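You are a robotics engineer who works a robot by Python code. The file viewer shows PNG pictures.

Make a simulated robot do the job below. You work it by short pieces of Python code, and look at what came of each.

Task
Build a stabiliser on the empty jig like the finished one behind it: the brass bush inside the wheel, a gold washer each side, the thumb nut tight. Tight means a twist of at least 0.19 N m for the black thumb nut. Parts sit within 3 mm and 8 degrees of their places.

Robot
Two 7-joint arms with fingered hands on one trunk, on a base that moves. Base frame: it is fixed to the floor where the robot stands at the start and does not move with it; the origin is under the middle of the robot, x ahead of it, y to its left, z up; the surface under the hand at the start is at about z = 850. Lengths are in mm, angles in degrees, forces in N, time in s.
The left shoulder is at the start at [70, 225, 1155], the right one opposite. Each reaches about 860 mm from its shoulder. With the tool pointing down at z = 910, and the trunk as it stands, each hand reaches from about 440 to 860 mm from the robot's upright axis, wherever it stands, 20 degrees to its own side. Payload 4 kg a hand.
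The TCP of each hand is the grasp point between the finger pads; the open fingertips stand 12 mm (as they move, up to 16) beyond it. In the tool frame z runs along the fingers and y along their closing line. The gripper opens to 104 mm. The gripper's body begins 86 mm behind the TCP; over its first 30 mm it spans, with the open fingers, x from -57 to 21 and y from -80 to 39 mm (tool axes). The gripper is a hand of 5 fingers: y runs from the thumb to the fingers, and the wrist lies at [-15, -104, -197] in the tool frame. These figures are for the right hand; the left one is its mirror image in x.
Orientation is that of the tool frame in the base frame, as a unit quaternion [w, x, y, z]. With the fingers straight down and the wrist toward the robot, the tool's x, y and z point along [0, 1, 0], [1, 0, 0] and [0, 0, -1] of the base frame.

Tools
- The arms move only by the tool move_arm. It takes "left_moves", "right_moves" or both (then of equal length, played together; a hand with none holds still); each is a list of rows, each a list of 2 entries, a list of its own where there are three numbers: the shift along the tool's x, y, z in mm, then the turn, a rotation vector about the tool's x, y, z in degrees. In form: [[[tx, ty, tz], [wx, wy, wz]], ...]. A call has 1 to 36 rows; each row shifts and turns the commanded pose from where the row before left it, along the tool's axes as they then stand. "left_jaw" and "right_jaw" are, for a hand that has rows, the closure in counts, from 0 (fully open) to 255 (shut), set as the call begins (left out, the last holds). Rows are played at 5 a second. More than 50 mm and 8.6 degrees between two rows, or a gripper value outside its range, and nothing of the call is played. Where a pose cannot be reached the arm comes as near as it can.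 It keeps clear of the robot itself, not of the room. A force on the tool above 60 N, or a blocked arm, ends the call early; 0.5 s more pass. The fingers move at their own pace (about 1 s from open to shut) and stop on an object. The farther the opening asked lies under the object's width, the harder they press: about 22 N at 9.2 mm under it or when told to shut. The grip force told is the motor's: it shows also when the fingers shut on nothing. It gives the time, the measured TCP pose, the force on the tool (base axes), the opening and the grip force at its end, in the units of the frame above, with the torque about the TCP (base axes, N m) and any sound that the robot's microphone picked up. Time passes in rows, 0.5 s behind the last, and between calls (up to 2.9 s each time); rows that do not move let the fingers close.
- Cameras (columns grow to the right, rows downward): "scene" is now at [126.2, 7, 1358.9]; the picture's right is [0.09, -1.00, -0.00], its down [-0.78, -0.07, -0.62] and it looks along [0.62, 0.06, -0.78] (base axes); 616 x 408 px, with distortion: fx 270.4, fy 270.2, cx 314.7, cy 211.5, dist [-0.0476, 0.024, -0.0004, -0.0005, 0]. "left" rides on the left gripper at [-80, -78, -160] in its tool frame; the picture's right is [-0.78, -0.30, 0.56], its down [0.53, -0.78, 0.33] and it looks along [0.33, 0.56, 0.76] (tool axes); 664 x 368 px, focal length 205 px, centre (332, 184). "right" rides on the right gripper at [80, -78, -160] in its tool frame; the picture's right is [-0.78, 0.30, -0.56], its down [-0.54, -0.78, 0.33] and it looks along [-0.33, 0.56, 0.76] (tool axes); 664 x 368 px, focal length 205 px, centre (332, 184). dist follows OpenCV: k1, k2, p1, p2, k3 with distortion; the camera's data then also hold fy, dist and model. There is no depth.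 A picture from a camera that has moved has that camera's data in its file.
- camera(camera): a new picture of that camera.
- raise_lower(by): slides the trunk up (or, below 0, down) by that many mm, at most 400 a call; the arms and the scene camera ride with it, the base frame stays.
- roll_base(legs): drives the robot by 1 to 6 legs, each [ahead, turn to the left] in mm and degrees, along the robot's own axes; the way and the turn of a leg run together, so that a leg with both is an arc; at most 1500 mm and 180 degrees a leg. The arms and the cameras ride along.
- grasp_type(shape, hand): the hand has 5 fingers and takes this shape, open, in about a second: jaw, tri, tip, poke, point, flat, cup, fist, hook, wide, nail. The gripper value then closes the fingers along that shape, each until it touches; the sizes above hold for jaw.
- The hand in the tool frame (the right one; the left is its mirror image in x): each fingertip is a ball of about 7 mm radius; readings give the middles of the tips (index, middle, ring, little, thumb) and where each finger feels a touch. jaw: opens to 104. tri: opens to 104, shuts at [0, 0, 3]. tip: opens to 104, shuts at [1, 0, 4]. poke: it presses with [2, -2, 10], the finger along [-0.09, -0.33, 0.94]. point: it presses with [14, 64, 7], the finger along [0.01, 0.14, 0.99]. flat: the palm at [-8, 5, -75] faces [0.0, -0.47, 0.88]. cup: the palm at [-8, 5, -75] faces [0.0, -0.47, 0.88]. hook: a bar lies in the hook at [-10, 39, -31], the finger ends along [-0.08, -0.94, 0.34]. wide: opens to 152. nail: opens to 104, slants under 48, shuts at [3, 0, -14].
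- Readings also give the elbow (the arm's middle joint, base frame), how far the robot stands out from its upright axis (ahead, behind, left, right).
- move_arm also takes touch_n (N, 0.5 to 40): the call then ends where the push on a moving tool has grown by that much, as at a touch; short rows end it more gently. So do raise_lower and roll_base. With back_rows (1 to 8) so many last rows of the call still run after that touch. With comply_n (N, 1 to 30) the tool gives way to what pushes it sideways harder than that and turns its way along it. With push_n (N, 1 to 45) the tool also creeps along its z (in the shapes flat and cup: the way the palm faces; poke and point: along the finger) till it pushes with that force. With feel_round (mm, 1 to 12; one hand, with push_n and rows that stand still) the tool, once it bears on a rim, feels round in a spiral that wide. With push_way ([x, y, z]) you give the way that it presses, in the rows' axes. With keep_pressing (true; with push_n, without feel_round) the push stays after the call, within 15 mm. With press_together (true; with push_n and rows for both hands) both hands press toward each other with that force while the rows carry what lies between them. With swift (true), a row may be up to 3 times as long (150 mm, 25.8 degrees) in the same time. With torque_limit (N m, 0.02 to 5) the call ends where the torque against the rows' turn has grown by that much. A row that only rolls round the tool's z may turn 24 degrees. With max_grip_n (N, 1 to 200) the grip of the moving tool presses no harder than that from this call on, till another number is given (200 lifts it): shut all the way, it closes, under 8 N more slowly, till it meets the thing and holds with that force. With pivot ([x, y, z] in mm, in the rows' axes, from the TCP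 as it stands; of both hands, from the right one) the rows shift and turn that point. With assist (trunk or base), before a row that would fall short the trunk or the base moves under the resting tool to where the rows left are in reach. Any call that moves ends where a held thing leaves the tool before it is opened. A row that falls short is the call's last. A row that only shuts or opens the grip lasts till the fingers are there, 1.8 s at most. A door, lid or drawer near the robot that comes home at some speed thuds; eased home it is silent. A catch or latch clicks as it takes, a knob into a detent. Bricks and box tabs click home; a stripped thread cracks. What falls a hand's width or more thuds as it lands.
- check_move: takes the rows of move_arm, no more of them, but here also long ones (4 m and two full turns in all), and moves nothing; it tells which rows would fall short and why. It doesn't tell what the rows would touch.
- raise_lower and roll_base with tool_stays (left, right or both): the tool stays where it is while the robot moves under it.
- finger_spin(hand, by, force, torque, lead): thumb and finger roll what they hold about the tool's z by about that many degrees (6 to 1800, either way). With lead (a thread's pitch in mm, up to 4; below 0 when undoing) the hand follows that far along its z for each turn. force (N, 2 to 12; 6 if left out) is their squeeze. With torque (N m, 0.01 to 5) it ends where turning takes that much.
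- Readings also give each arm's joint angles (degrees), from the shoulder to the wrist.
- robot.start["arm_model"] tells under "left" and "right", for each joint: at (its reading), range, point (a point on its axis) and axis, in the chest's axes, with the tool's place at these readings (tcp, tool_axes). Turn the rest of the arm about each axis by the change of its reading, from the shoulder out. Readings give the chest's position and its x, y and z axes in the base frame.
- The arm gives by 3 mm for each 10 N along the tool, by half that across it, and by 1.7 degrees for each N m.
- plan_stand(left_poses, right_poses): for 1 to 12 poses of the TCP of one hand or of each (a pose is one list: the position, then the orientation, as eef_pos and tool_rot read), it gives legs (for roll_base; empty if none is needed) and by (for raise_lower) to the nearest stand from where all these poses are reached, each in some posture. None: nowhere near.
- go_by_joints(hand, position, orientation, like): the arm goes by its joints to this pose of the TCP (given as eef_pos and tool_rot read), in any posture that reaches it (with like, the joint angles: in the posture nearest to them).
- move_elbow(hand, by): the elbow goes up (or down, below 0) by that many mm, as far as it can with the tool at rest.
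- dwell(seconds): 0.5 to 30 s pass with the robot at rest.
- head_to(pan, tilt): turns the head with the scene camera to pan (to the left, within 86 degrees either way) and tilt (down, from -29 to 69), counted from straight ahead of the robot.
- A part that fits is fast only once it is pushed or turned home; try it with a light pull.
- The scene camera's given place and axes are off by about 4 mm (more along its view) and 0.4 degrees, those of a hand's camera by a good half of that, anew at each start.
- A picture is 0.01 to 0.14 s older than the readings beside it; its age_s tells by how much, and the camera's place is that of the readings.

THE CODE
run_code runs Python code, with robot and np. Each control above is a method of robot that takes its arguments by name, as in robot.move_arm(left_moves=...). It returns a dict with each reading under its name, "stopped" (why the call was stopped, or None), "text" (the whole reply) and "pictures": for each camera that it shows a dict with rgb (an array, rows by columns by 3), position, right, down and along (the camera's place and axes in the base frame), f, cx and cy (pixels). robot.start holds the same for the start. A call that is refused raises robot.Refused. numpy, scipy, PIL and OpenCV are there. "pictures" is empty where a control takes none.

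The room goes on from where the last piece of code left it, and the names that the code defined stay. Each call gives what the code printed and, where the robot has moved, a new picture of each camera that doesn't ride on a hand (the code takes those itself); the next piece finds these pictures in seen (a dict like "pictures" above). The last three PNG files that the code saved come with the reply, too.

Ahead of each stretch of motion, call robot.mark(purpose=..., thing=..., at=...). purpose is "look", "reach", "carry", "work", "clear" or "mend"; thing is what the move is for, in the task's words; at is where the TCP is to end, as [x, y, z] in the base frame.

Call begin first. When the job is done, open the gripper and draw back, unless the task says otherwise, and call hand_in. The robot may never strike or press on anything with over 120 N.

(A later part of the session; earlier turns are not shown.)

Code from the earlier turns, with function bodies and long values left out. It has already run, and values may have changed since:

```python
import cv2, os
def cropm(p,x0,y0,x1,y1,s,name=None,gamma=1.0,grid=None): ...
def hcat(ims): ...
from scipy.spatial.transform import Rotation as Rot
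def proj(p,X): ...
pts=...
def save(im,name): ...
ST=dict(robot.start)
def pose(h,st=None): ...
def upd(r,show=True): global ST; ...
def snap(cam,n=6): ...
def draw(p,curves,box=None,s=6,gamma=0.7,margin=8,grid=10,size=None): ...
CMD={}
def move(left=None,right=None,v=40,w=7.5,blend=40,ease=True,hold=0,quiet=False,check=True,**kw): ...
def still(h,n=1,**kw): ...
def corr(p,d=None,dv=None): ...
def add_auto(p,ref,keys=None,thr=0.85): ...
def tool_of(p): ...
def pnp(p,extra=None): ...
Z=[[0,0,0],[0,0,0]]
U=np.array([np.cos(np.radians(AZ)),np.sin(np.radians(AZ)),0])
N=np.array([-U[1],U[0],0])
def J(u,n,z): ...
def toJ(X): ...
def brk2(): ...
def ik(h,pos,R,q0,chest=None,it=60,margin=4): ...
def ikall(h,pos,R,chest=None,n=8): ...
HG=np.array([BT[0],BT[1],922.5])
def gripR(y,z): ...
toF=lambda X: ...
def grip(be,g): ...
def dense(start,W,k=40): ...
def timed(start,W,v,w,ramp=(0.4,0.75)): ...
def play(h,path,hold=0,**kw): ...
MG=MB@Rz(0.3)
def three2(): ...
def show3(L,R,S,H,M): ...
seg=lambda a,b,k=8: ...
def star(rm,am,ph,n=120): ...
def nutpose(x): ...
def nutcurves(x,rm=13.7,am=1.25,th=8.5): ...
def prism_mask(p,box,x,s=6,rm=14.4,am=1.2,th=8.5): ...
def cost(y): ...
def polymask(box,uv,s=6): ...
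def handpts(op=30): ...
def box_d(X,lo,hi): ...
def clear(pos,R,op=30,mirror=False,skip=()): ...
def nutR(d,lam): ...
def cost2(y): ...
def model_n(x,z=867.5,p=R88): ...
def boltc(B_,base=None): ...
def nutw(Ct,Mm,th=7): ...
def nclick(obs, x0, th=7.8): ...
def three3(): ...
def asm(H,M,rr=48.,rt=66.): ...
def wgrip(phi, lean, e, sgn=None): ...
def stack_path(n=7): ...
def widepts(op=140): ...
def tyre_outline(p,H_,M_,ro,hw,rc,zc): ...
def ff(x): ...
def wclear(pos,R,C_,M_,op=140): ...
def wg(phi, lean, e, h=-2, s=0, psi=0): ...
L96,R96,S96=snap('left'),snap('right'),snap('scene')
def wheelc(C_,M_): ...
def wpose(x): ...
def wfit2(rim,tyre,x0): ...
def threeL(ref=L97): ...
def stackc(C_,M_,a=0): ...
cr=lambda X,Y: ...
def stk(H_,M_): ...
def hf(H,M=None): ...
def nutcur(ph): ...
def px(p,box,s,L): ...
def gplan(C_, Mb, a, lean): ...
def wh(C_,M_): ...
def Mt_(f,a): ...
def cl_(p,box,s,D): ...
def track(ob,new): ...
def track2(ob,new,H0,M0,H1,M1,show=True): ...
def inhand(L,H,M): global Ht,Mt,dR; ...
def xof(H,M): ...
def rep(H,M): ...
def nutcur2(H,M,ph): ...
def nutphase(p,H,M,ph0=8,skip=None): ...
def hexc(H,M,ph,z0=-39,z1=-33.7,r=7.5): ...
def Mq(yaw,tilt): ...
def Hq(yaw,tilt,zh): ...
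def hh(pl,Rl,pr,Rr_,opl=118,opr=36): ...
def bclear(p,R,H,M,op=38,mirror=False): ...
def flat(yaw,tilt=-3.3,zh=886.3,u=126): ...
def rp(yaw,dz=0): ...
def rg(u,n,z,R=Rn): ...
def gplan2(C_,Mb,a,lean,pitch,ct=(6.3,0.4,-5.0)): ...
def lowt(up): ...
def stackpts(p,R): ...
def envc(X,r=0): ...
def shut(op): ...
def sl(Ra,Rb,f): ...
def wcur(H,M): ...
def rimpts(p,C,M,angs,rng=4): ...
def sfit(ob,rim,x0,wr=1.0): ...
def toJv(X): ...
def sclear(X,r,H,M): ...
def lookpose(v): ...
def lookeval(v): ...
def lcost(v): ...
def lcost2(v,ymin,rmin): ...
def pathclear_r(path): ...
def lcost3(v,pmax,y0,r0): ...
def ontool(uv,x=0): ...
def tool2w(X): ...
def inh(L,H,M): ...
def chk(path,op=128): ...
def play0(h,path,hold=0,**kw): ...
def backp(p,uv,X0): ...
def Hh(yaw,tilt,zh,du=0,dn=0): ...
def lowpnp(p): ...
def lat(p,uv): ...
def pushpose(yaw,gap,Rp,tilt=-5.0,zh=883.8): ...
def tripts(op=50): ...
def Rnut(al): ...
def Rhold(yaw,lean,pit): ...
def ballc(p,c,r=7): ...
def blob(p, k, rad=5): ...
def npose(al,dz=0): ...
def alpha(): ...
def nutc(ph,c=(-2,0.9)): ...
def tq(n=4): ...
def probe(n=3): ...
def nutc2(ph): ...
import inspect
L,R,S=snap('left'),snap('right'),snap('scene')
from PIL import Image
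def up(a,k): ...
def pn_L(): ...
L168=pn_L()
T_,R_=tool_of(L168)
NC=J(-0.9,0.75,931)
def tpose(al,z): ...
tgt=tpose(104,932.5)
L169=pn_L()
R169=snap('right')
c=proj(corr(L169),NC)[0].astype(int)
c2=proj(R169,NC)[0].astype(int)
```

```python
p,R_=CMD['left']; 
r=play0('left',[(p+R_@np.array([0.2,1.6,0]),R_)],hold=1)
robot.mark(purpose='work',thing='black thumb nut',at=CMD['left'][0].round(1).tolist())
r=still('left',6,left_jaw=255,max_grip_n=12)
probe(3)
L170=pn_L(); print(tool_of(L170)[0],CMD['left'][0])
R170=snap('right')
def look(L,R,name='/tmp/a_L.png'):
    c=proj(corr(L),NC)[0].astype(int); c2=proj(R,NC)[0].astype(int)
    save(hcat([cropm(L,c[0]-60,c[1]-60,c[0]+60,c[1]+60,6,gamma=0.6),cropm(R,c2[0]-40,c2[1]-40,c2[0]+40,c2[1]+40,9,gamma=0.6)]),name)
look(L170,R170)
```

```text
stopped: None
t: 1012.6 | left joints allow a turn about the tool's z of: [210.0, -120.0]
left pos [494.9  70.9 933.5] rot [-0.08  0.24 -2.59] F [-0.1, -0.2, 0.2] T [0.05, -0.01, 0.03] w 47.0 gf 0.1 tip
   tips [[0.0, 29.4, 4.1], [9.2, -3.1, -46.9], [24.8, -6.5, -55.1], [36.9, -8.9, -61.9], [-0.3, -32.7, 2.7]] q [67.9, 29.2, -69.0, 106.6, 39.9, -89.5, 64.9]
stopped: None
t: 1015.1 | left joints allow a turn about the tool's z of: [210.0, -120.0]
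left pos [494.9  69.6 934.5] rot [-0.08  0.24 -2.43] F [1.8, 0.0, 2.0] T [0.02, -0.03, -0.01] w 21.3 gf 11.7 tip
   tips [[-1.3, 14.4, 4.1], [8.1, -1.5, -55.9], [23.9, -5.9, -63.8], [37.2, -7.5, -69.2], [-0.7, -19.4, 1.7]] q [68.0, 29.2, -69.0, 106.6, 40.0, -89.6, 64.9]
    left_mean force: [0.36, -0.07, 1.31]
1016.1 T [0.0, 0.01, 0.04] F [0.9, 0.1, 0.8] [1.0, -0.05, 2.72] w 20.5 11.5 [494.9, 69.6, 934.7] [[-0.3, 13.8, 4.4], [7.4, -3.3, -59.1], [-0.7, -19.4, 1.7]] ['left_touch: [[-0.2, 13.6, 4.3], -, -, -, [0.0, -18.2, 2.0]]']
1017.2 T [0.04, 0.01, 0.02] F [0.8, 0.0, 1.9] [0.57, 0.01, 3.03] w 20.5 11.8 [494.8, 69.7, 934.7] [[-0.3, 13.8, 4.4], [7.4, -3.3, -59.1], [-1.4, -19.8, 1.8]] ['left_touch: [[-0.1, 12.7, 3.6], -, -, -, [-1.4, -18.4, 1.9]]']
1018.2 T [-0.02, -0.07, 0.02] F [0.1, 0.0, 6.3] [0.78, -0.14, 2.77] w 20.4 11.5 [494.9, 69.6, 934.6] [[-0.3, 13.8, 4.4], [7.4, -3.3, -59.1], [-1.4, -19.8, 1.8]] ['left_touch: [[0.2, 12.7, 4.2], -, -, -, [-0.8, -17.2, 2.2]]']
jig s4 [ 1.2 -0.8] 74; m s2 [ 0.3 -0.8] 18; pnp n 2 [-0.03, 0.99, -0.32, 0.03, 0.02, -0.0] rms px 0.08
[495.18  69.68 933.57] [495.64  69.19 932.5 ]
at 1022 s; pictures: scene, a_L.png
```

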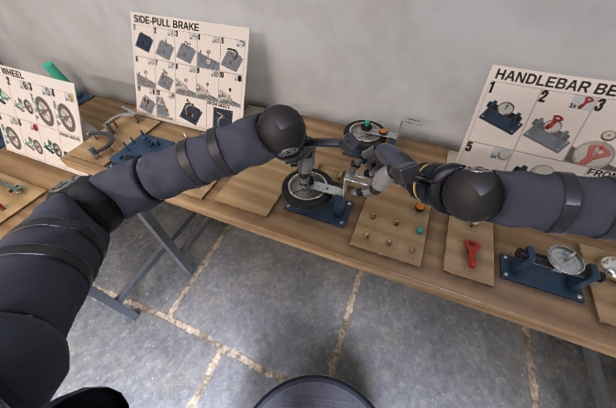

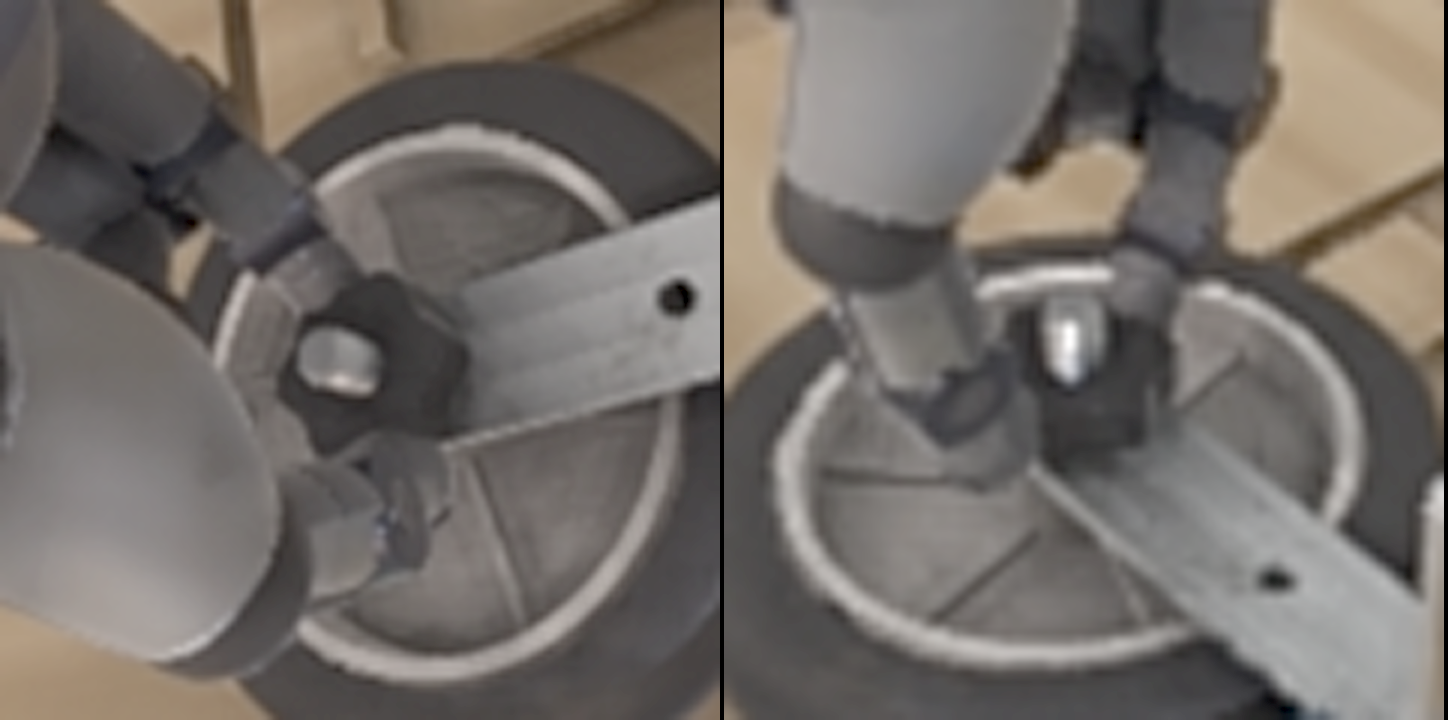

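```python
def st(n=3):
    o=[]
    for i in range(n):
        upd(robot.dwell(seconds=0.5)); o.append(list(ST['left_ft_torque'])+list(ST['left_force']))
    o=np.array(o); print('t',ST['t'],'Tz',o[:,2],'T',o[:,:3].mean(0).round(3),'Fz',o[:,5],'Fm',ST['left_mean force'],'w',ST['left_grip_width'],'gf',ST['left_grip_force'],'p',ST['left_eef_pos'],'al',round(alpha(),1),'tips',ST['left_fingertips'][0],ST['left_fingertips'][4],'rF',ST['right_force'])
def sq(g,n=3,**kw):
    r=upd(robot.move_arm(left_moves=[Z]*n,left_jaw=255,max_grip_n=g,**kw)); 
    if r['stopped']: print('STOP',r['stopped'])
    return r
sq(7); st(3)
```

```text
t 1025.3 Tz [-0.03  0.    0.04] T [ 0.01 -0.    0.  ] Fz [1.4 3.  3.2] Fm [0.71, 0.17, 3.51] w 16.6 gf 7.1 p [494.7, 69.7, 933.4] al 103.5 tips [-0.6, 14.9, 5.1] [-0.4, -20.0, 3.6] rF [0.1, -0.6, 0.9]
at 1026 s; pictures: scene
```

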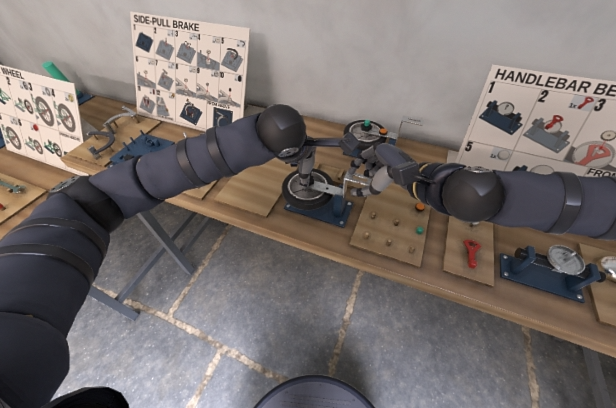

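```python
L171=pn_L(); R171=snap('right')
print(tool_of(L171)[0]); 
x=nutphase(L169,HG,MG,-5)
c=proj(corr(L171),NC)[0].astype(int)
ims=[cropm(Lx,c[0]-30,c[1]-30,c[0]+30,c[1]+30,8,gamma=0.5) for Lx in (L169,L170,L171)]
c2=proj(R171,NC)[0].astype(int)
ims2=[cropm(Rx,c2[0]-20,c2[1]-20,c2[0]+20,c2[1]+20,12,gamma=0.5) for Rx in (R169,R170,R171)]
save(np.vstack([hcat(ims),hcat(ims2)]),'/tmp/a_L.png')
```

```text
jig s4 [ 1.2 -0.5] 73; m s2 [ 0.3 -0.7] 18; pnp n 2 [0.1, 0.9, -0.31, 0.03, 0.01, 0.0] rms px 0.08
[495.16  69.52 934.17]
[-0.6   0.82 -3.78 14.23] rms 0.341 1288
at 1031 s; pictures: a_L.png
```

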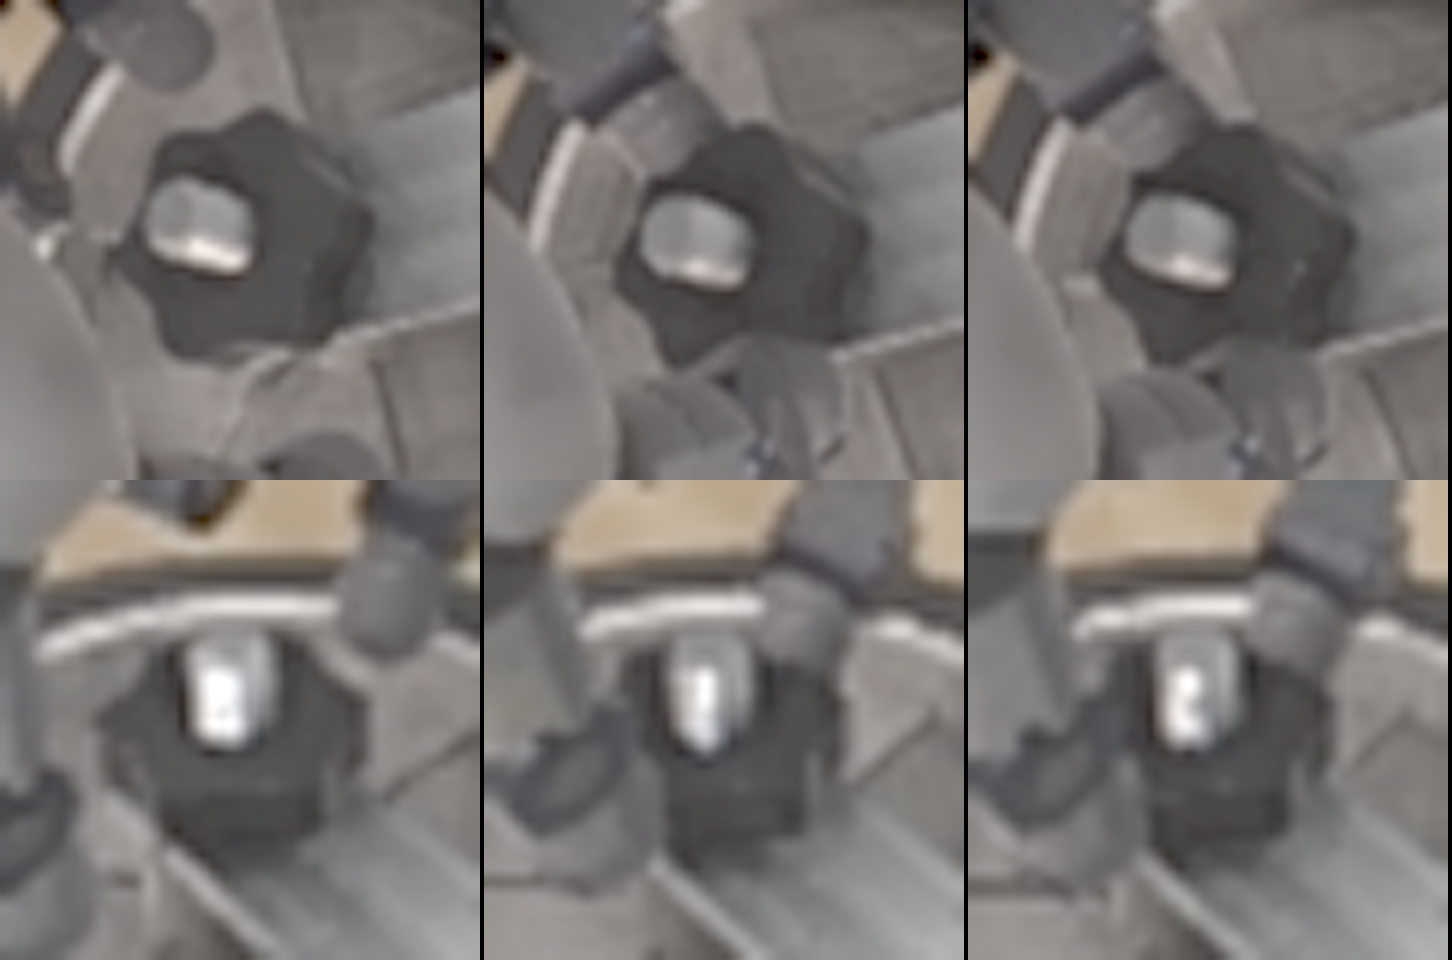

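```python
T_,R_=tool_of(L171)
ti=T_+R_@np.array(ST['left_fingertips'][0]); tt=T_+R_@np.array(ST['left_fingertips'][4]); print(toJ(ti),toJ(tt))
add_auto(R171,R96,keys=['jig s4','jig s3'],thr=0.8)
try: pnp(R171)
except Exception as e: print(e)
def ov(p,s):
    cv=[ballc(p,ti),ballc(p,tt),HG+(star(14.2,1.2,-4,90)+[-0.8,0.8,10.5])@MG.T,HG+(star(14.2,1.2,-4,90)+[-0.8,0.8,3])@MG.T]
    return draw(p,cv,size=700,gamma=0.5)
save(hcat([ov(L171,8),ov(R171,12)]),'/tmp/a_L.png')
```

```text
[ -4.89  16.53 929.  ] [  3.   -17.46 930.66]
jig s4 0.96 [-0.2  1.   0. ]; 
pnp n 1 [0.14, -0.64, -0.04, -0.03, -0.01, -0.01] rms px 0.09
at 1031 s; pictures: a_L.png
```

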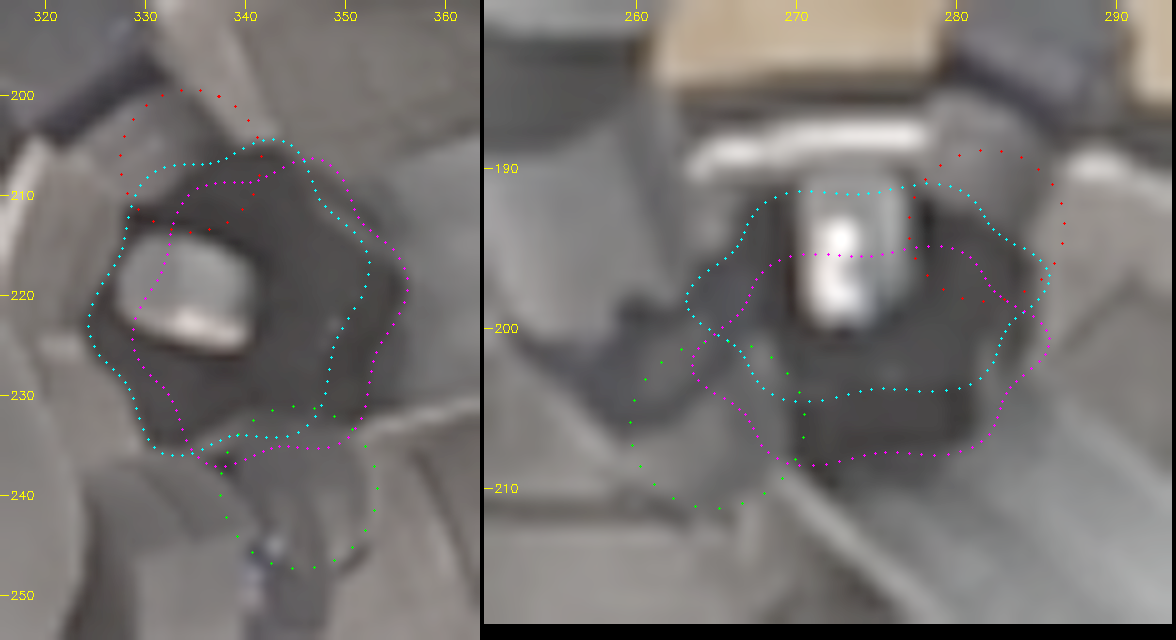

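```python
g=globals()
names=[k for k,v in g.items() if isinstance(v,dict) and 'rgb' in v and v.get('cam')=='left']
out=[]
for k in names:
    p=g[k]
    if 'tool' in p:
        j=toJ(p['tool'][0]); y=p['tool'][1][:,1]
        if np.hypot(j[0],j[1])<12 and j[2]<945: out.append((k,j.round(1).tolist(),round(float(np.degrees(np.arctan2(y@N,y@U))),0)))
for o in out: print(o)
print([k for k,v in g.items() if isinstance(v,dict) and 'left_fingertips' in v])
print([k for k,v in g.items() if isinstance(v,list) and len(v)>0 and isinstance(v[0],dict) and 'left_fingertips' in v[0]])
```

```text
('L45', [1.1, 0.3, 939.6], 66.0)
('L46', [0.5, 2.5, 938.0], 66.0)
('L47', [1.5, 1.6, 938.8], 66.0)
('L48', [0.3, 0.1, 939.9], 66.0)
('L49', [1.8, -0.8, 938.7], 66.0)
('L50', [0.6, 0.8, 939.6], 66.0)
('L51', [2.7, 0.7, 938.1], 66.0)
('L52', [0.8, 0.1, 935.3], 66.0)
('L53', [-0.2, 2.1, 912.1], 66.0)
('L54', [-0.3, 3.0, 913.1], 66.0)
('L98', [4.2, 7.2, 898.5], 158.0)
('L99', [4.1, 7.4, 898.4], 155.0)
('L100', [-0.5, 6.9, 911.5], 155.0)
('L101', [-8.9, 1.9, 925.0], 146.0)
('L102', [4.3, -4.4, 923.2], 51.0)
('L103', [4.3, -4.4, 923.2], 51.0)
('L104', [5.1, -3.3, 911.1], 51.0)
('L105', [4.8, -3.8, 903.5], 51.0)
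('L107', [-1.8, 0.1, 934.0], 102.0)
('L108', [-1.1, 1.0, 933.9], 102.0)
('L109', [-0.6, 0.9, 932.7], 80.0)
('L110', [4.5, -1.2, 936.7], 79.0)
('L111', [4.5, -1.2, 936.7], 79.0)
('L112', [-0.0, 0.8, 930.5], 79.0)
('L113', [-0.0, 0.8, 930.5], 79.0)
('L116', [4.6, -5.0, 925.0], 64.0)
('L117', [4.6, -5.0, 925.0], 64.0)
('L118', [-3.9, 0.8, 921.4], 38.0)
('L119', [-3.9, 0.8, 921.4], 38.0)
('L120', [-2.5, 1.7, 915.1], 39.0)
('L121', [-2.5, 1.3, 909.2], 40.0)
('L122', [-1.1, 1.8, 908.4], 40.0)
('L123', [-0.1, 1.4, 907.3], 40.0)
('L124', [-2.7, 2.5, 914.3], 59.0)
('L125', [-4.6, 1.9, 908.9], 59.0)
('L126', [-4.4, 1.0, 909.1], 59.0)
('L127', [-4.8, 4.2, 918.6], 60.0)
('L128', [-4.8, 4.2, 918.6], 60.0)
('L138', [9.9, 4.3, 901.7], 67.0)
('L146', [1.1, -2.8, 929.8], 87.0)
('L147', [-0.5, -0.6, 906.4], 44.0)
('L148', [0.3, 0.4, 902.3], 44.0)
('L149', [-0.0, 0.4, 902.1], 44.0)
('L150', [-1.5, -1.9, 905.6], 44.0)
('L151', [0.7, -2.5, 906.6], 44.0)
('L152', [0.5, -2.1, 908.7], 44.0)
('L153', [-0.2, -2.8, 908.1], 44.0)
('L155', [-2.9, -0.7, 932.9], 105.0)
('L156', [-0.7, -0.7, 933.6], 105.0)
('L157', [-3.6, 0.7, 938.0], 84.0)
('L158', [-1.7, 0.2, 941.7], 84.0)
('L160', [-1.3, -1.5, 919.9], 102.0)
('L161', [-1.6, 0.2, 930.6], 102.0)
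('L162', [0.1, -1.0, 933.8], 102.0)
('L163', [-0.4, -0.2, 933.2], 90.0)
('L164', [-0.7, 1.4, 929.7], 104.0)
('L165', [-1.4, 0.4, 931.2], 104.0)
('L166', [-0.1, 0.3, 933.2], 92.0)
('L169', [-0.4, 0.6, 933.2], 103.0)
('L170', [-2.0, 1.7, 934.6], 103.0)
('L171', [-2.1, 1.4, 933.4], 103.0)
['ST', 'r']
[]
at 1031 s; pictures: none, as the robot has not moved
```

```python
rows=[]
for ks in (('L107','L108','L109','L110'),('L155','L156','L157','L158'),('L162','L163','L164','L165')):
    ims=[]
    for k in ks:
        p=g[k]; c=proj(corr(p),NC)[0].astype(int); im=cropm(p,c[0]-36,c[1]-36,c[0]+36,c[1]+36,5,gamma=0.5); cv2.putText(im,k,(5,20),0,0.7,(255,255,0),2); ims.append(im)
    rows.append(hcat(ims))
save(np.vstack(rows),'/tmp/a_L.png')
```

```text
at 1031 s; pictures: a_L.png
```

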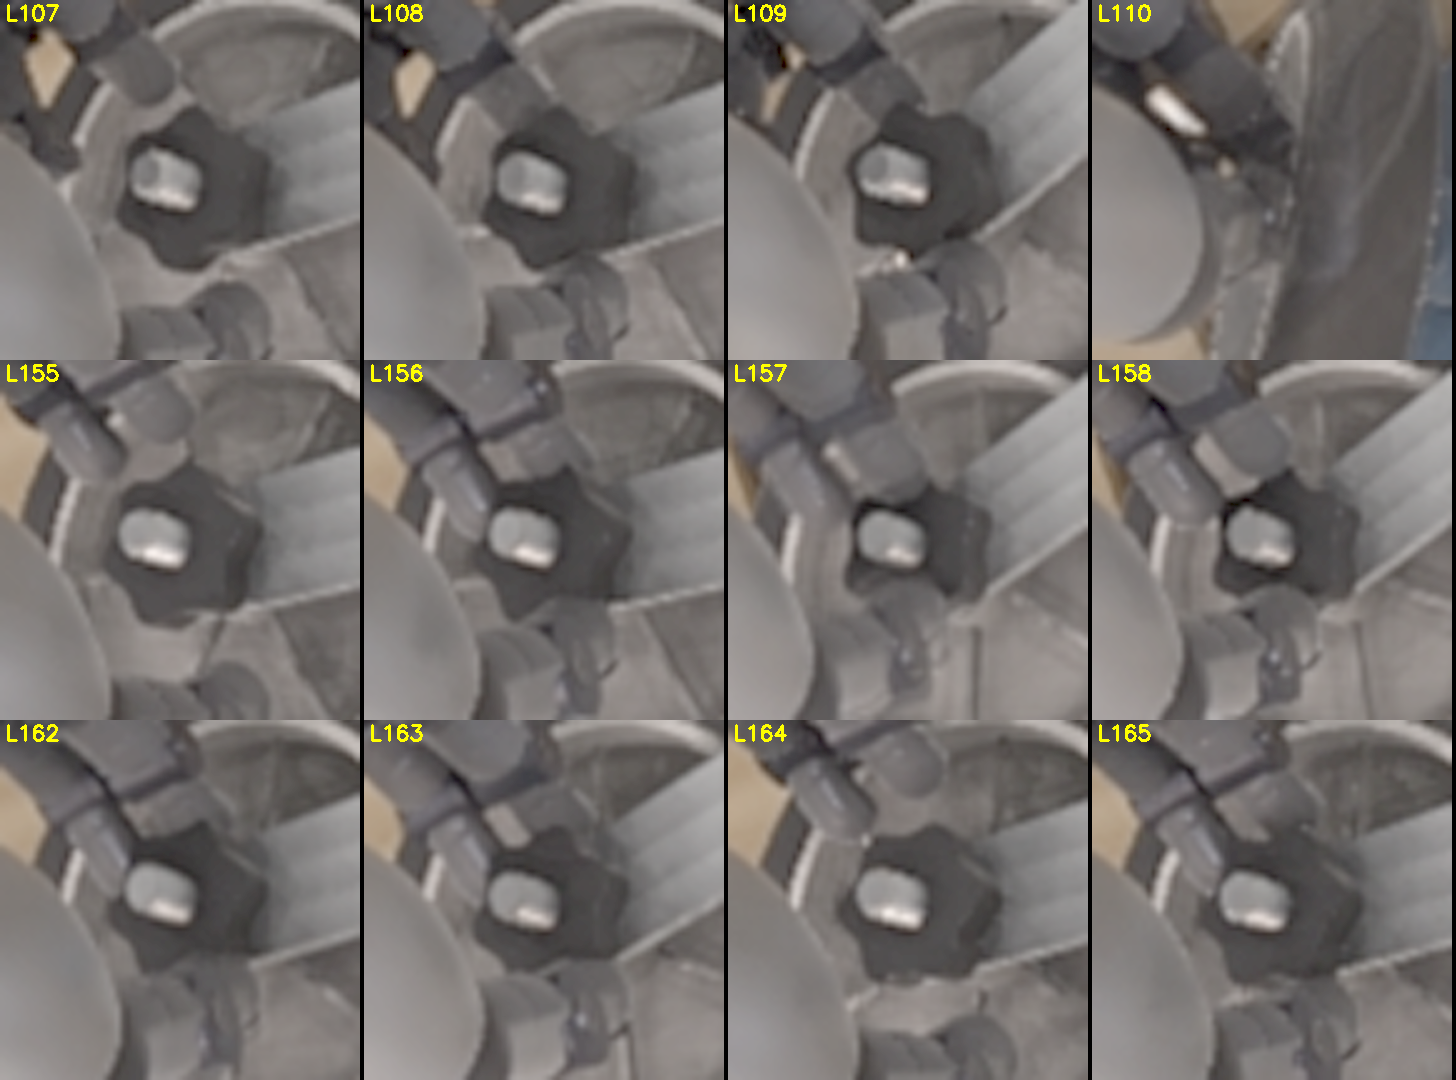

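```python
ser=[];rd=[]
for i in range(10):
    q=robot.camera(camera='left'); ser.append(q['pictures']['left']['rgb'].astype(float)); 
    if i==0: print(q['text'][:1500])
    rd.append((q.get('left_force'),q.get('left_ft_torque'),q.get('left_grip_width')))
print(rd)
A=np.array(ser); sd=A.mean(3).std(0)
c=proj(corr(L171),NC)[0].astype(int)
box=(slice(c[1]-70,c[1]+70),slice(c[0]-60,c[0]+200))
im1=cv2.resize(np.clip(sd[box]*15,0,255).astype(np.uint8),None,fx=5,fy=5,interpolation=cv2.INTER_NEAREST); im1=np.dstack([im1]*3)
im2=cv2.resize((255*(A.mean(0)[box]/255)**0.6).astype(np.uint8),None,fx=5,fy=5,interpolation=cv2.INTER_CUBIC)
save(np.vstack([im1,im2]),'/tmp/a_L.png')
```

```text
taken
[(None, None, None), (None, None, None), (None, None, None), (None, None, None), (None, None, None), (None, None, None), (None, None, None), (None, None, None), (None, None, None), (None, None, None)]
at 1031 s; pictures: a_L.png
```

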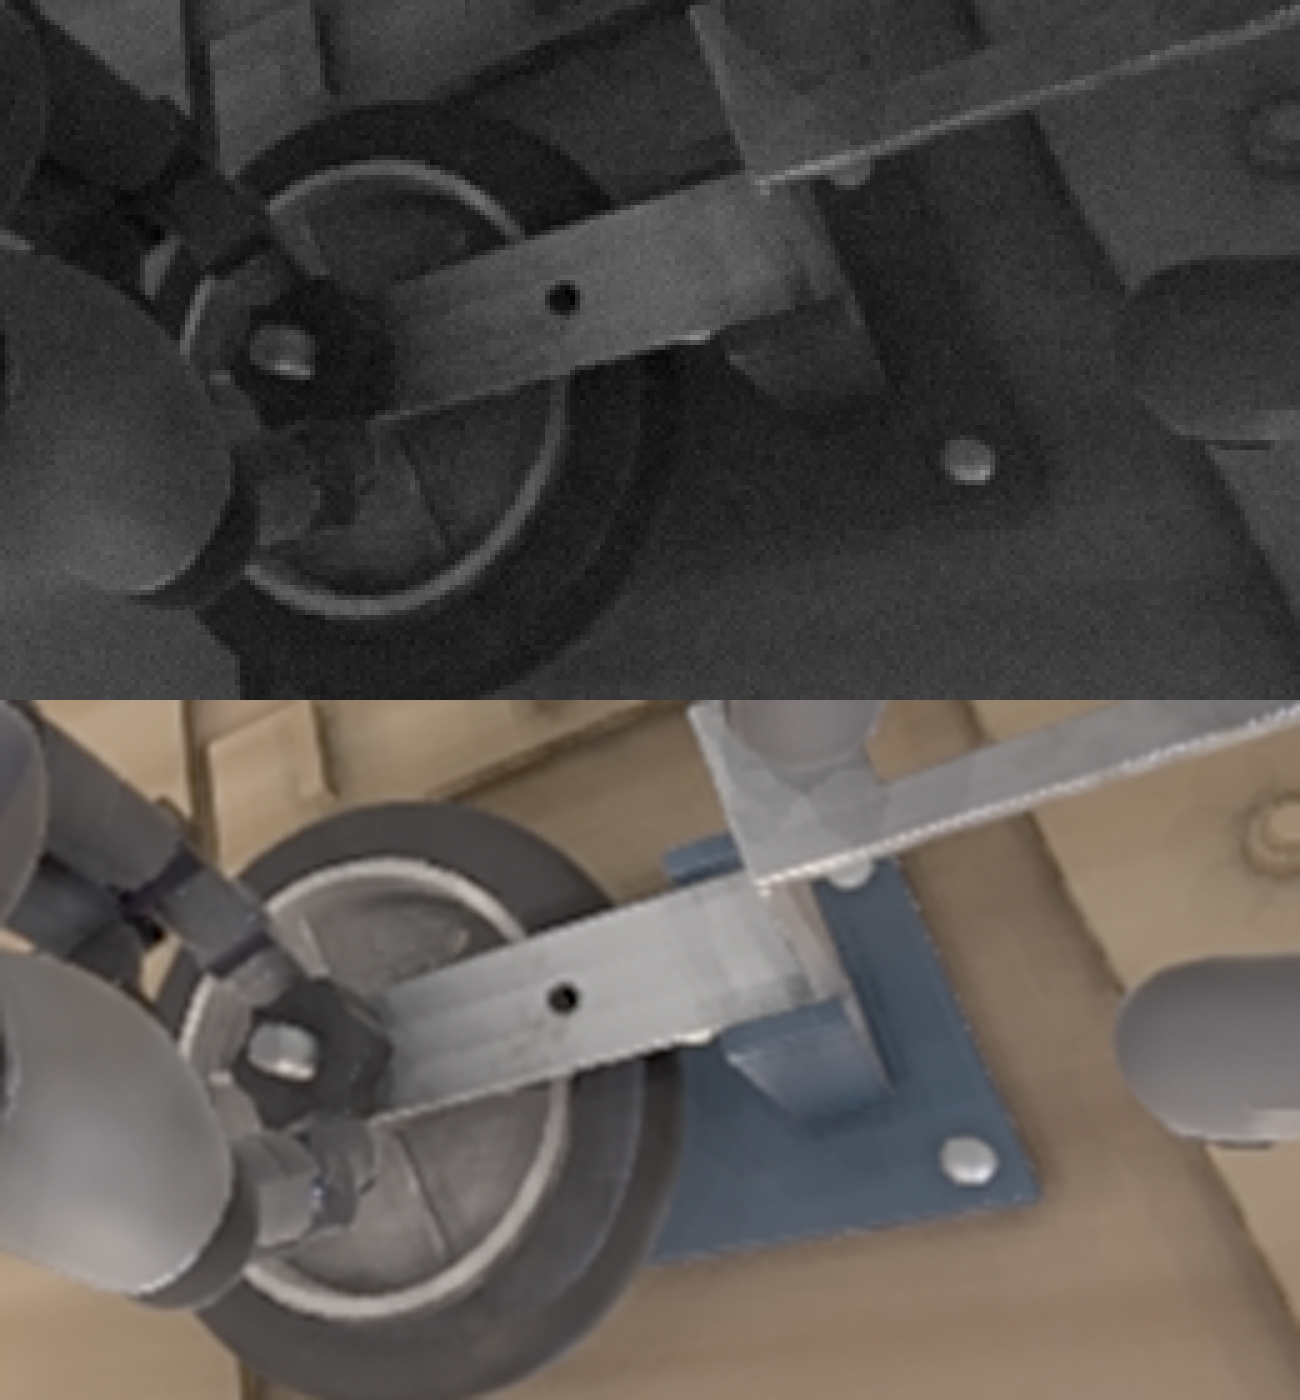

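```python
ser=[];serR=[]
for i in range(7):
    upd(robot.dwell(seconds=0.5)); print(ST['t'],ST['left_force'],ST['left_mean force'],ST['left_ft_torque'],ST['left_grip_width'],ST['left_grip_force'],ST['left_fingertips'][0],ST['left_fingertips'][4],ST['left_eef_pos'],ST['left_touch'] if 'left_touch' in ST else '')
    ser.append(robot.camera(camera='left')['pictures']['left']['rgb'].astype(float)); serR.append(robot.camera(camera='right')['pictures']['right']['rgb'].astype(float))
A=np.array(ser); A=A/A.mean((1,2,3),keepdims=True)*A.mean(); sd=A.mean(3).std(0)
im1=cv2.resize(np.clip(sd[box]*15,0,255).astype(np.uint8),None,fx=5,fy=5,interpolation=cv2.INTER_NEAREST); im1=np.dstack([im1]*3)
save(im1,'/tmp/a_L.png')
ims=[cropm({'rgb':a.astype(np.uint8)},c[0]-30,c[1]-30,c[0]+30,c[1]+30,6,gamma=0.5) for a in ser[:6]]
save(np.vstack([hcat(ims[:3]),hcat(ims[3:])]),'/tmp/a_R.png')
```

```text
1031.5 [0.7, -0.8, 8.5] [0.8, -0.59, 4.92] [-0.02, -0.12, 0.02] 16.6 7.0 [-0.6, 14.9, 5.1] [-0.4, -20.0, 3.6] [494.7, 69.7, 933.4] [[-0.9, 12.3, 4.9], None, None, None, [0.2, -17.6, 3.0]]
1033.9 [2.2, -0.6, 3.2] [0.5, -0.54, 3.87] [0.03, 0.03, -0.02] 16.6 7.0 [-0.6, 14.9, 5.1] [-0.4, -20.0, 3.6] [494.8, 69.6, 933.4] [[-1.6, 13.0, 4.9], None, None, None, [-0.3, -18.2, 2.6]]
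1036.4 [1.0, -1.0, 8.9] [0.82, -0.22, 3.78] [-0.01, -0.07, 0.07] 16.6 6.4 [-0.6, 14.9, 5.1] [-0.4, -20.0, 3.6] [494.9, 69.7, 933.5] [[-1.4, 12.7, 4.9], None, None, None, [-0.5, -17.7, 3.1]]
1038.8 [0.3, -1.0, 7.7] [0.52, -0.17, 5.05] [0.0, -0.05, 0.03] 17.9 6.8 [-0.4, 14.6, 4.5] [-0.4, -20.0, 3.6] [494.7, 69.7, 933.7] [[-0.5, 13.5, 3.8], None, None, None, [-0.4, -16.8, 3.1]]
1041.5 [0.9, -0.8, 1.3] [0.87, -0.81, 3.32] [0.02, 0.03, 0.0] 17.9 7.1 [-0.4, 14.6, 4.5] [-0.4, -20.0, 3.6] [494.8, 69.6, 933.2] [[-0.6, 12.9, 4.0], None, None, None, [-0.2, -18.2, 2.2]]
1043.9 [1.1, -0.1, 3.0] [0.48, -0.52, 5.42] [0.0, 0.04, 0.03] 17.9 6.7 [-0.4, 14.6, 4.5] [-0.4, -20.0, 3.6] [494.6, 69.6, 934.0] [[-0.6, 12.9, 4.0], None, None, None, [-0.2, -18.2, 2.2]]
1046.3 [0.7, -0.2, 2.7] [0.54, -0.7, 5.55] [0.01, 0.07, 0.01] 17.7 6.5 [-0.4, 14.6, 4.5] [-0.4, -20.0, 3.6] [494.5, 69.6, 933.9] [[-0.6, 12.9, 4.0], None, None, None, [-0.2, -18.2, 2.2]]
at 1048 s; pictures: scene, a_L.png, a_R.png
```

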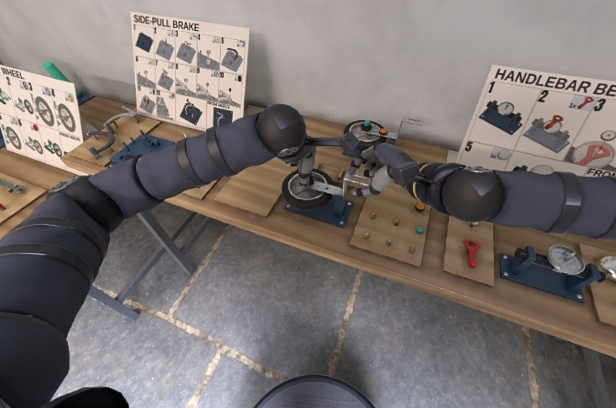

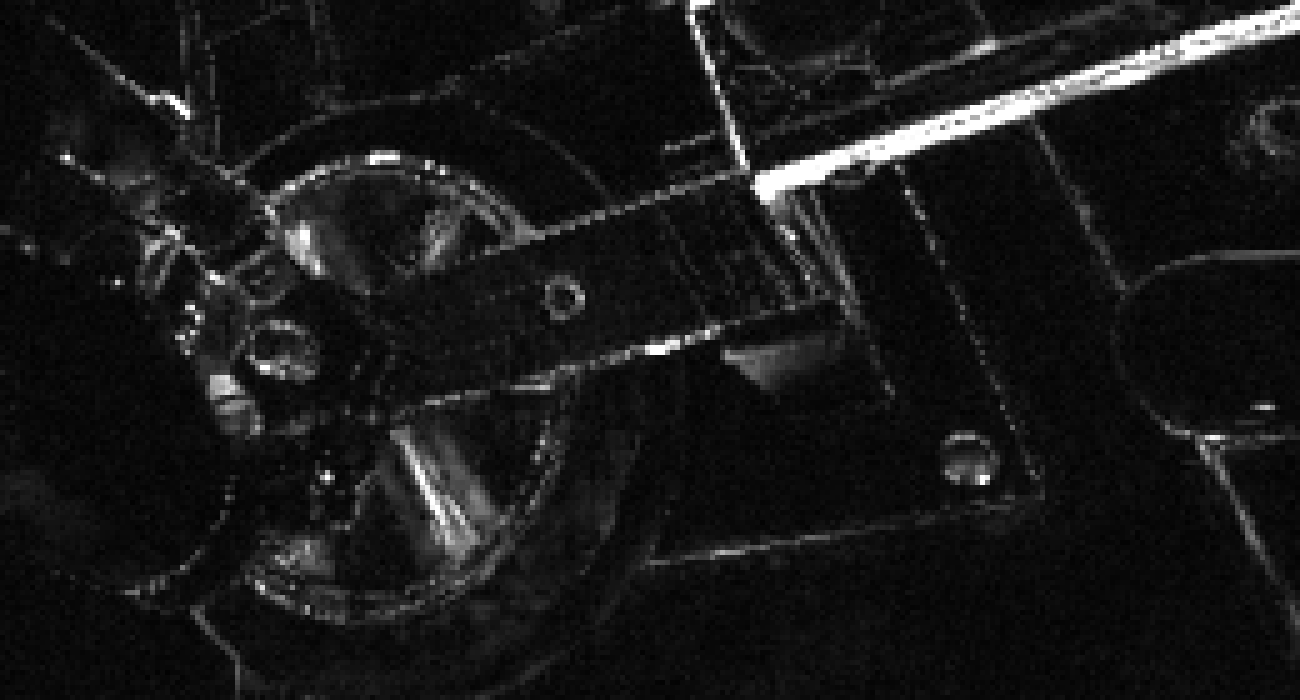

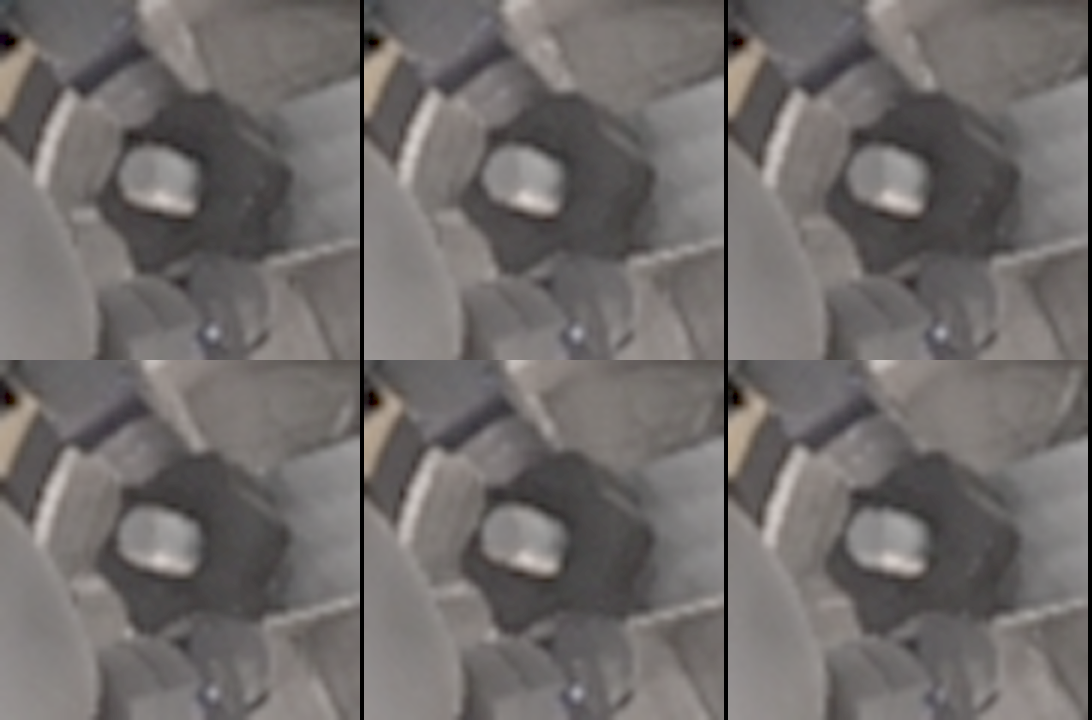

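```python
NC2=np.array([493.2,68.85,930.6])
PC=np.array([-0.4,-1.5,3.3])
def tp(al,dz=0,tilt=-2.7):
    R_=Rnut(al)@Rot.from_rotvec([np.radians(tilt),0,0]).as_matrix(); return NC2+[0,0,dz]-R_@PC,R_
tgt=tp(102); print(tgt[0],CMD['left'][0])
robot.mark(purpose='mend',thing='black thumb nut',at=tgt[0].round(1).tolist())
p,R_=CMD['left']
r=play0('left',[(p,R_),(p,R_)]+timed(CMD['left'],[tgt],2,2),hold=2,left_jaw=162)
L172=pn_L(); print(tool_of(L172)[0],tgt[0])
R172=snap('right'); look(L172,R172)
```

```text
[494.57  69.15 933.97] [495.64  69.19 932.5 ]
stopped: None
t: 1051.6 | left joints allow a turn about the tool's z of: [210.0, -120.0]
left pos [492.8  68.9 933.3] rot [ 0.24 -1.86 -3.97] F [0.0, 0.3, 0.2] T [-0.01, -0.01, 0.01] w 37.9 gf 0.1 tip
   tips [[-0.6, 27.4, 4.2], [8.7, -3.2, -47.1], [25.3, -7.1, -56.0], [37.2, -8.0, -61.4], [0.0, -26.6, 2.3]] q [67.5, 30.0, -69.5, 108.4, 38.0, -88.3, 64.6]
    left_mean force: [-0.41, 0.34, -0.4]
jig s4 [0.5 0. ] 77; m s2 [ 0.1 -0.1] 17; pnp n 2 [0.21, 0.25, -0.11, 0.01, -0.0, -0.0] rms px 0.04
[494.17  68.68 932.95] [494.57  69.15 933.97]
at 1052 s; pictures: scene, a_L.png
```

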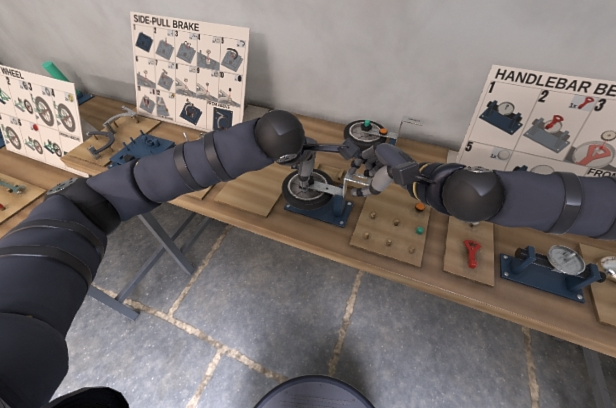

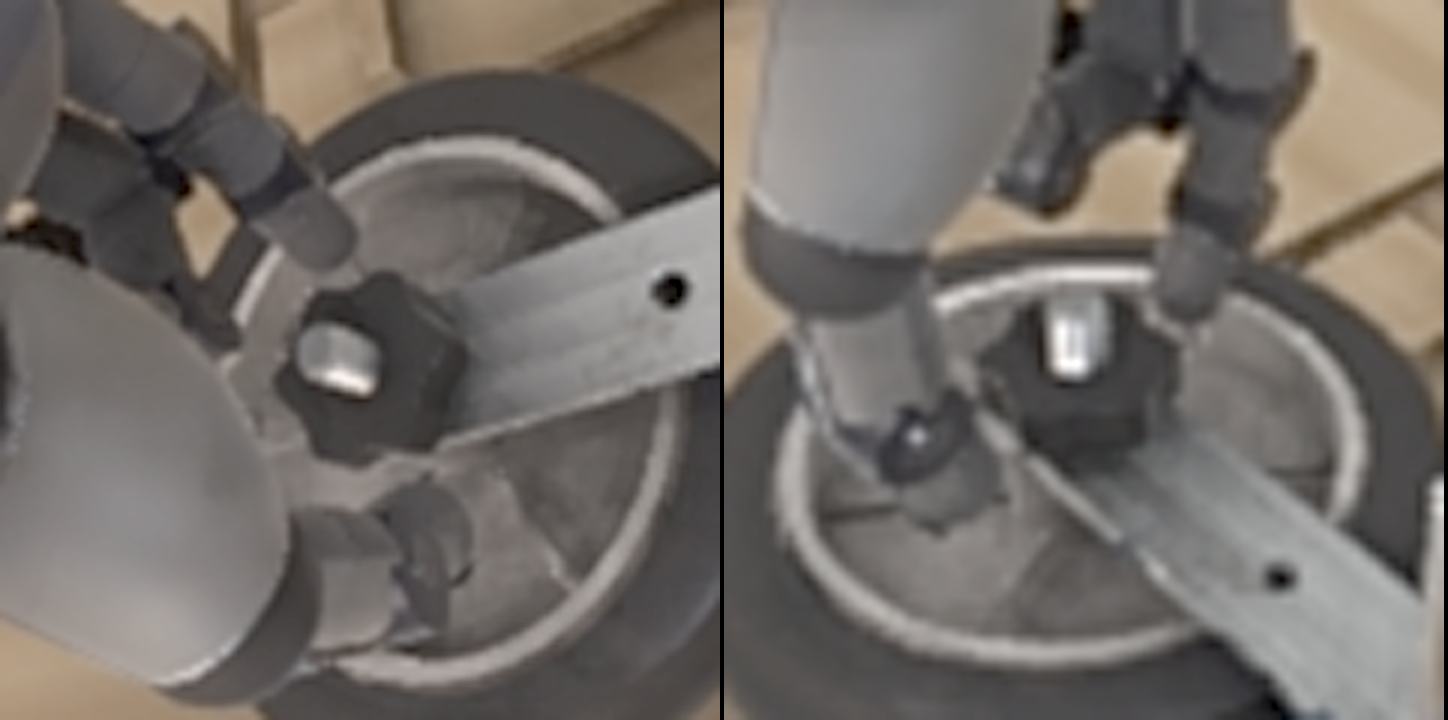

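```python
x=nutphase(L172,HG,MG,-5)
robot.mark(purpose='work',thing='black thumb nut',at=CMD['left'][0].round(1).tolist())
r=sq(6,4); print(ST['left_grip_width'],ST['left_fingertips'],ST.get('left_touch'))
def st(n=3):
    o=[]
    for i in range(n):
        r=upd(robot.dwell(seconds=0.5)); o.append(list(ST['left_ft_torque'])+list(ST['left_force']))
    o=np.array(o); print('t',ST['t'],'Tz',o[:,2],'T',o[:,:3].mean(0).round(3),'Fz',o[:,5],'Fm',ST['left_mean force'],'w',ST['left_grip_width'],'gf',ST['left_grip_force'],'p',ST['left_eef_pos'],'al',round(alpha(),1),'tips',ST['left_fingertips'][0],ST['left_fingertips'][4],'touch',r.get('left_touch'),'rF',ST['right_force'],r.get('right_touch'))
st(3)
```

```text
[-0.63  0.92 -2.94 14.35] rms 0.257 1360
18.3 [[-1.2, 14.7, 4.1], [7.5, -2.2, -53.2], [24.1, -7.2, -60.7], [37.4, -6.6, -67.1], [0.8, -20.0, 2.9]] [[-0.7, 13.0, 3.7], None, None, None, [0.5, -17.2, 2.5]]
t 1056.2 Tz [0.07 0.02 0.05] T [0.02 0.03 0.05] Fz [9.  3.7 3.5] Fm [-0.13, 0.63, 6.3] w 18.4 gf 6.3 p [493.5, 69.7, 936.9] al 102.1 tips [-1.5, 15.1, 3.9] [0.8, -20.0, 2.9] touch None rF [0.5, 0.9, 0.2] None
at 1057 s; pictures: scene
```

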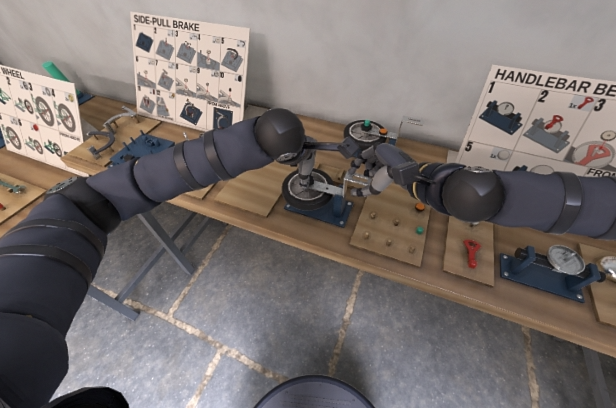

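```python
print(ST['right_touch'],ST['right_fingertips'])
print(r['text'])
L173=pn_L(); print(tool_of(L173)[0]); R173=snap('right'); look(L173,R173)
```

```text
[[-5.2, 23.6, 11.3], None, None, None, None] [[0.4, 22.4, 3.5], [-7.2, -2.8, -46.6], [-24.7, -7.1, -55.0], [-35.7, -8.2, -62.1], [0.0, -22.7, 2.3]]
t: 1053.3
left_eef_pos: [494.2, 69.2, 936.0]
left_tool_rot: [0.012, 0.731, 0.682, 0.013]
left_force: [0.2, 0.9, 9.3]
left_mean force: [0.44, 0.49, 2.24]
left_ft_torque: [0.05, 0.03, 0.05]
left_grip_width: 18.3
left_grip_force: 5.9
left_shape: tip
left_fingertips: [[-1.2, 14.7, 4.1], [7.5, -2.2, -53.2], [24.1, -7.2, -60.7], [37.4, -6.6, -67.1], [0.8, -20.0, 2.9]]
left_touch: [[-0.7, 13.0, 3.7], -, -, -, [0.5, -17.2, 2.5]]
left_joint angles: [67.8, 29.9, -69.3, 108.3, 38.3, -88.5, 64.5]
left_elbow: [277.2, 373.9, 1057.9]
right_eef_pos: [442.8, -32.3, 987.5]
right_tool_rot: [-0.115, 0.574, 0.753, 0.301]
right_force: [0.0, -0.3, 0.0]
right_mean force: [0.06, 0.12, -0.06]
right_ft_torque: [0.01, -0.02, 0.0]
right_grip_width: 32.1
right_grip_force: 0.0
right_shape: tip
right_fingertips: [[0.4, 22.4, 3.5], [-7.2, -2.8, -46.6], [-24.7, -7.1, -55.0], [-35.7, -8.2, -62.1], [0.0, -22.7, 2.3]]
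right_joint angles: [91.1, 50.5, -103.9, 126.3, -158.7, 38.6, -70.7]
right_elbow: [226.7, -469.9, 1163.7]
left joints allow a turn about the tool's z of: [210.0, -120.0]
trunk travel left (down, up): [-659.0, 281.0]
robot x, y, heading: [-64.7, 2.1, -0.1]
stands out: [603.0, 270.0, 444.0, 537.0]
chest position: [-68.4, -0.5, 1163.4]
chest axes: [[1.0, 0.0019, 0.0005], [-0.0019, 1.0, 0.0], [-0.0005, 0.0, 1.0]]
head pan, tilt: [5.3, 51.6]
jig s4 [0.4 0.2] 76; m s2 [ 0.3 -0.2] 16; pnp n 2 [0.26, 0.16, -0.07, 0.01, -0.01, 0.02] rms px 0.07
[493.94  68.89 935.33]
at 1060 s; pictures: a_L.png
```

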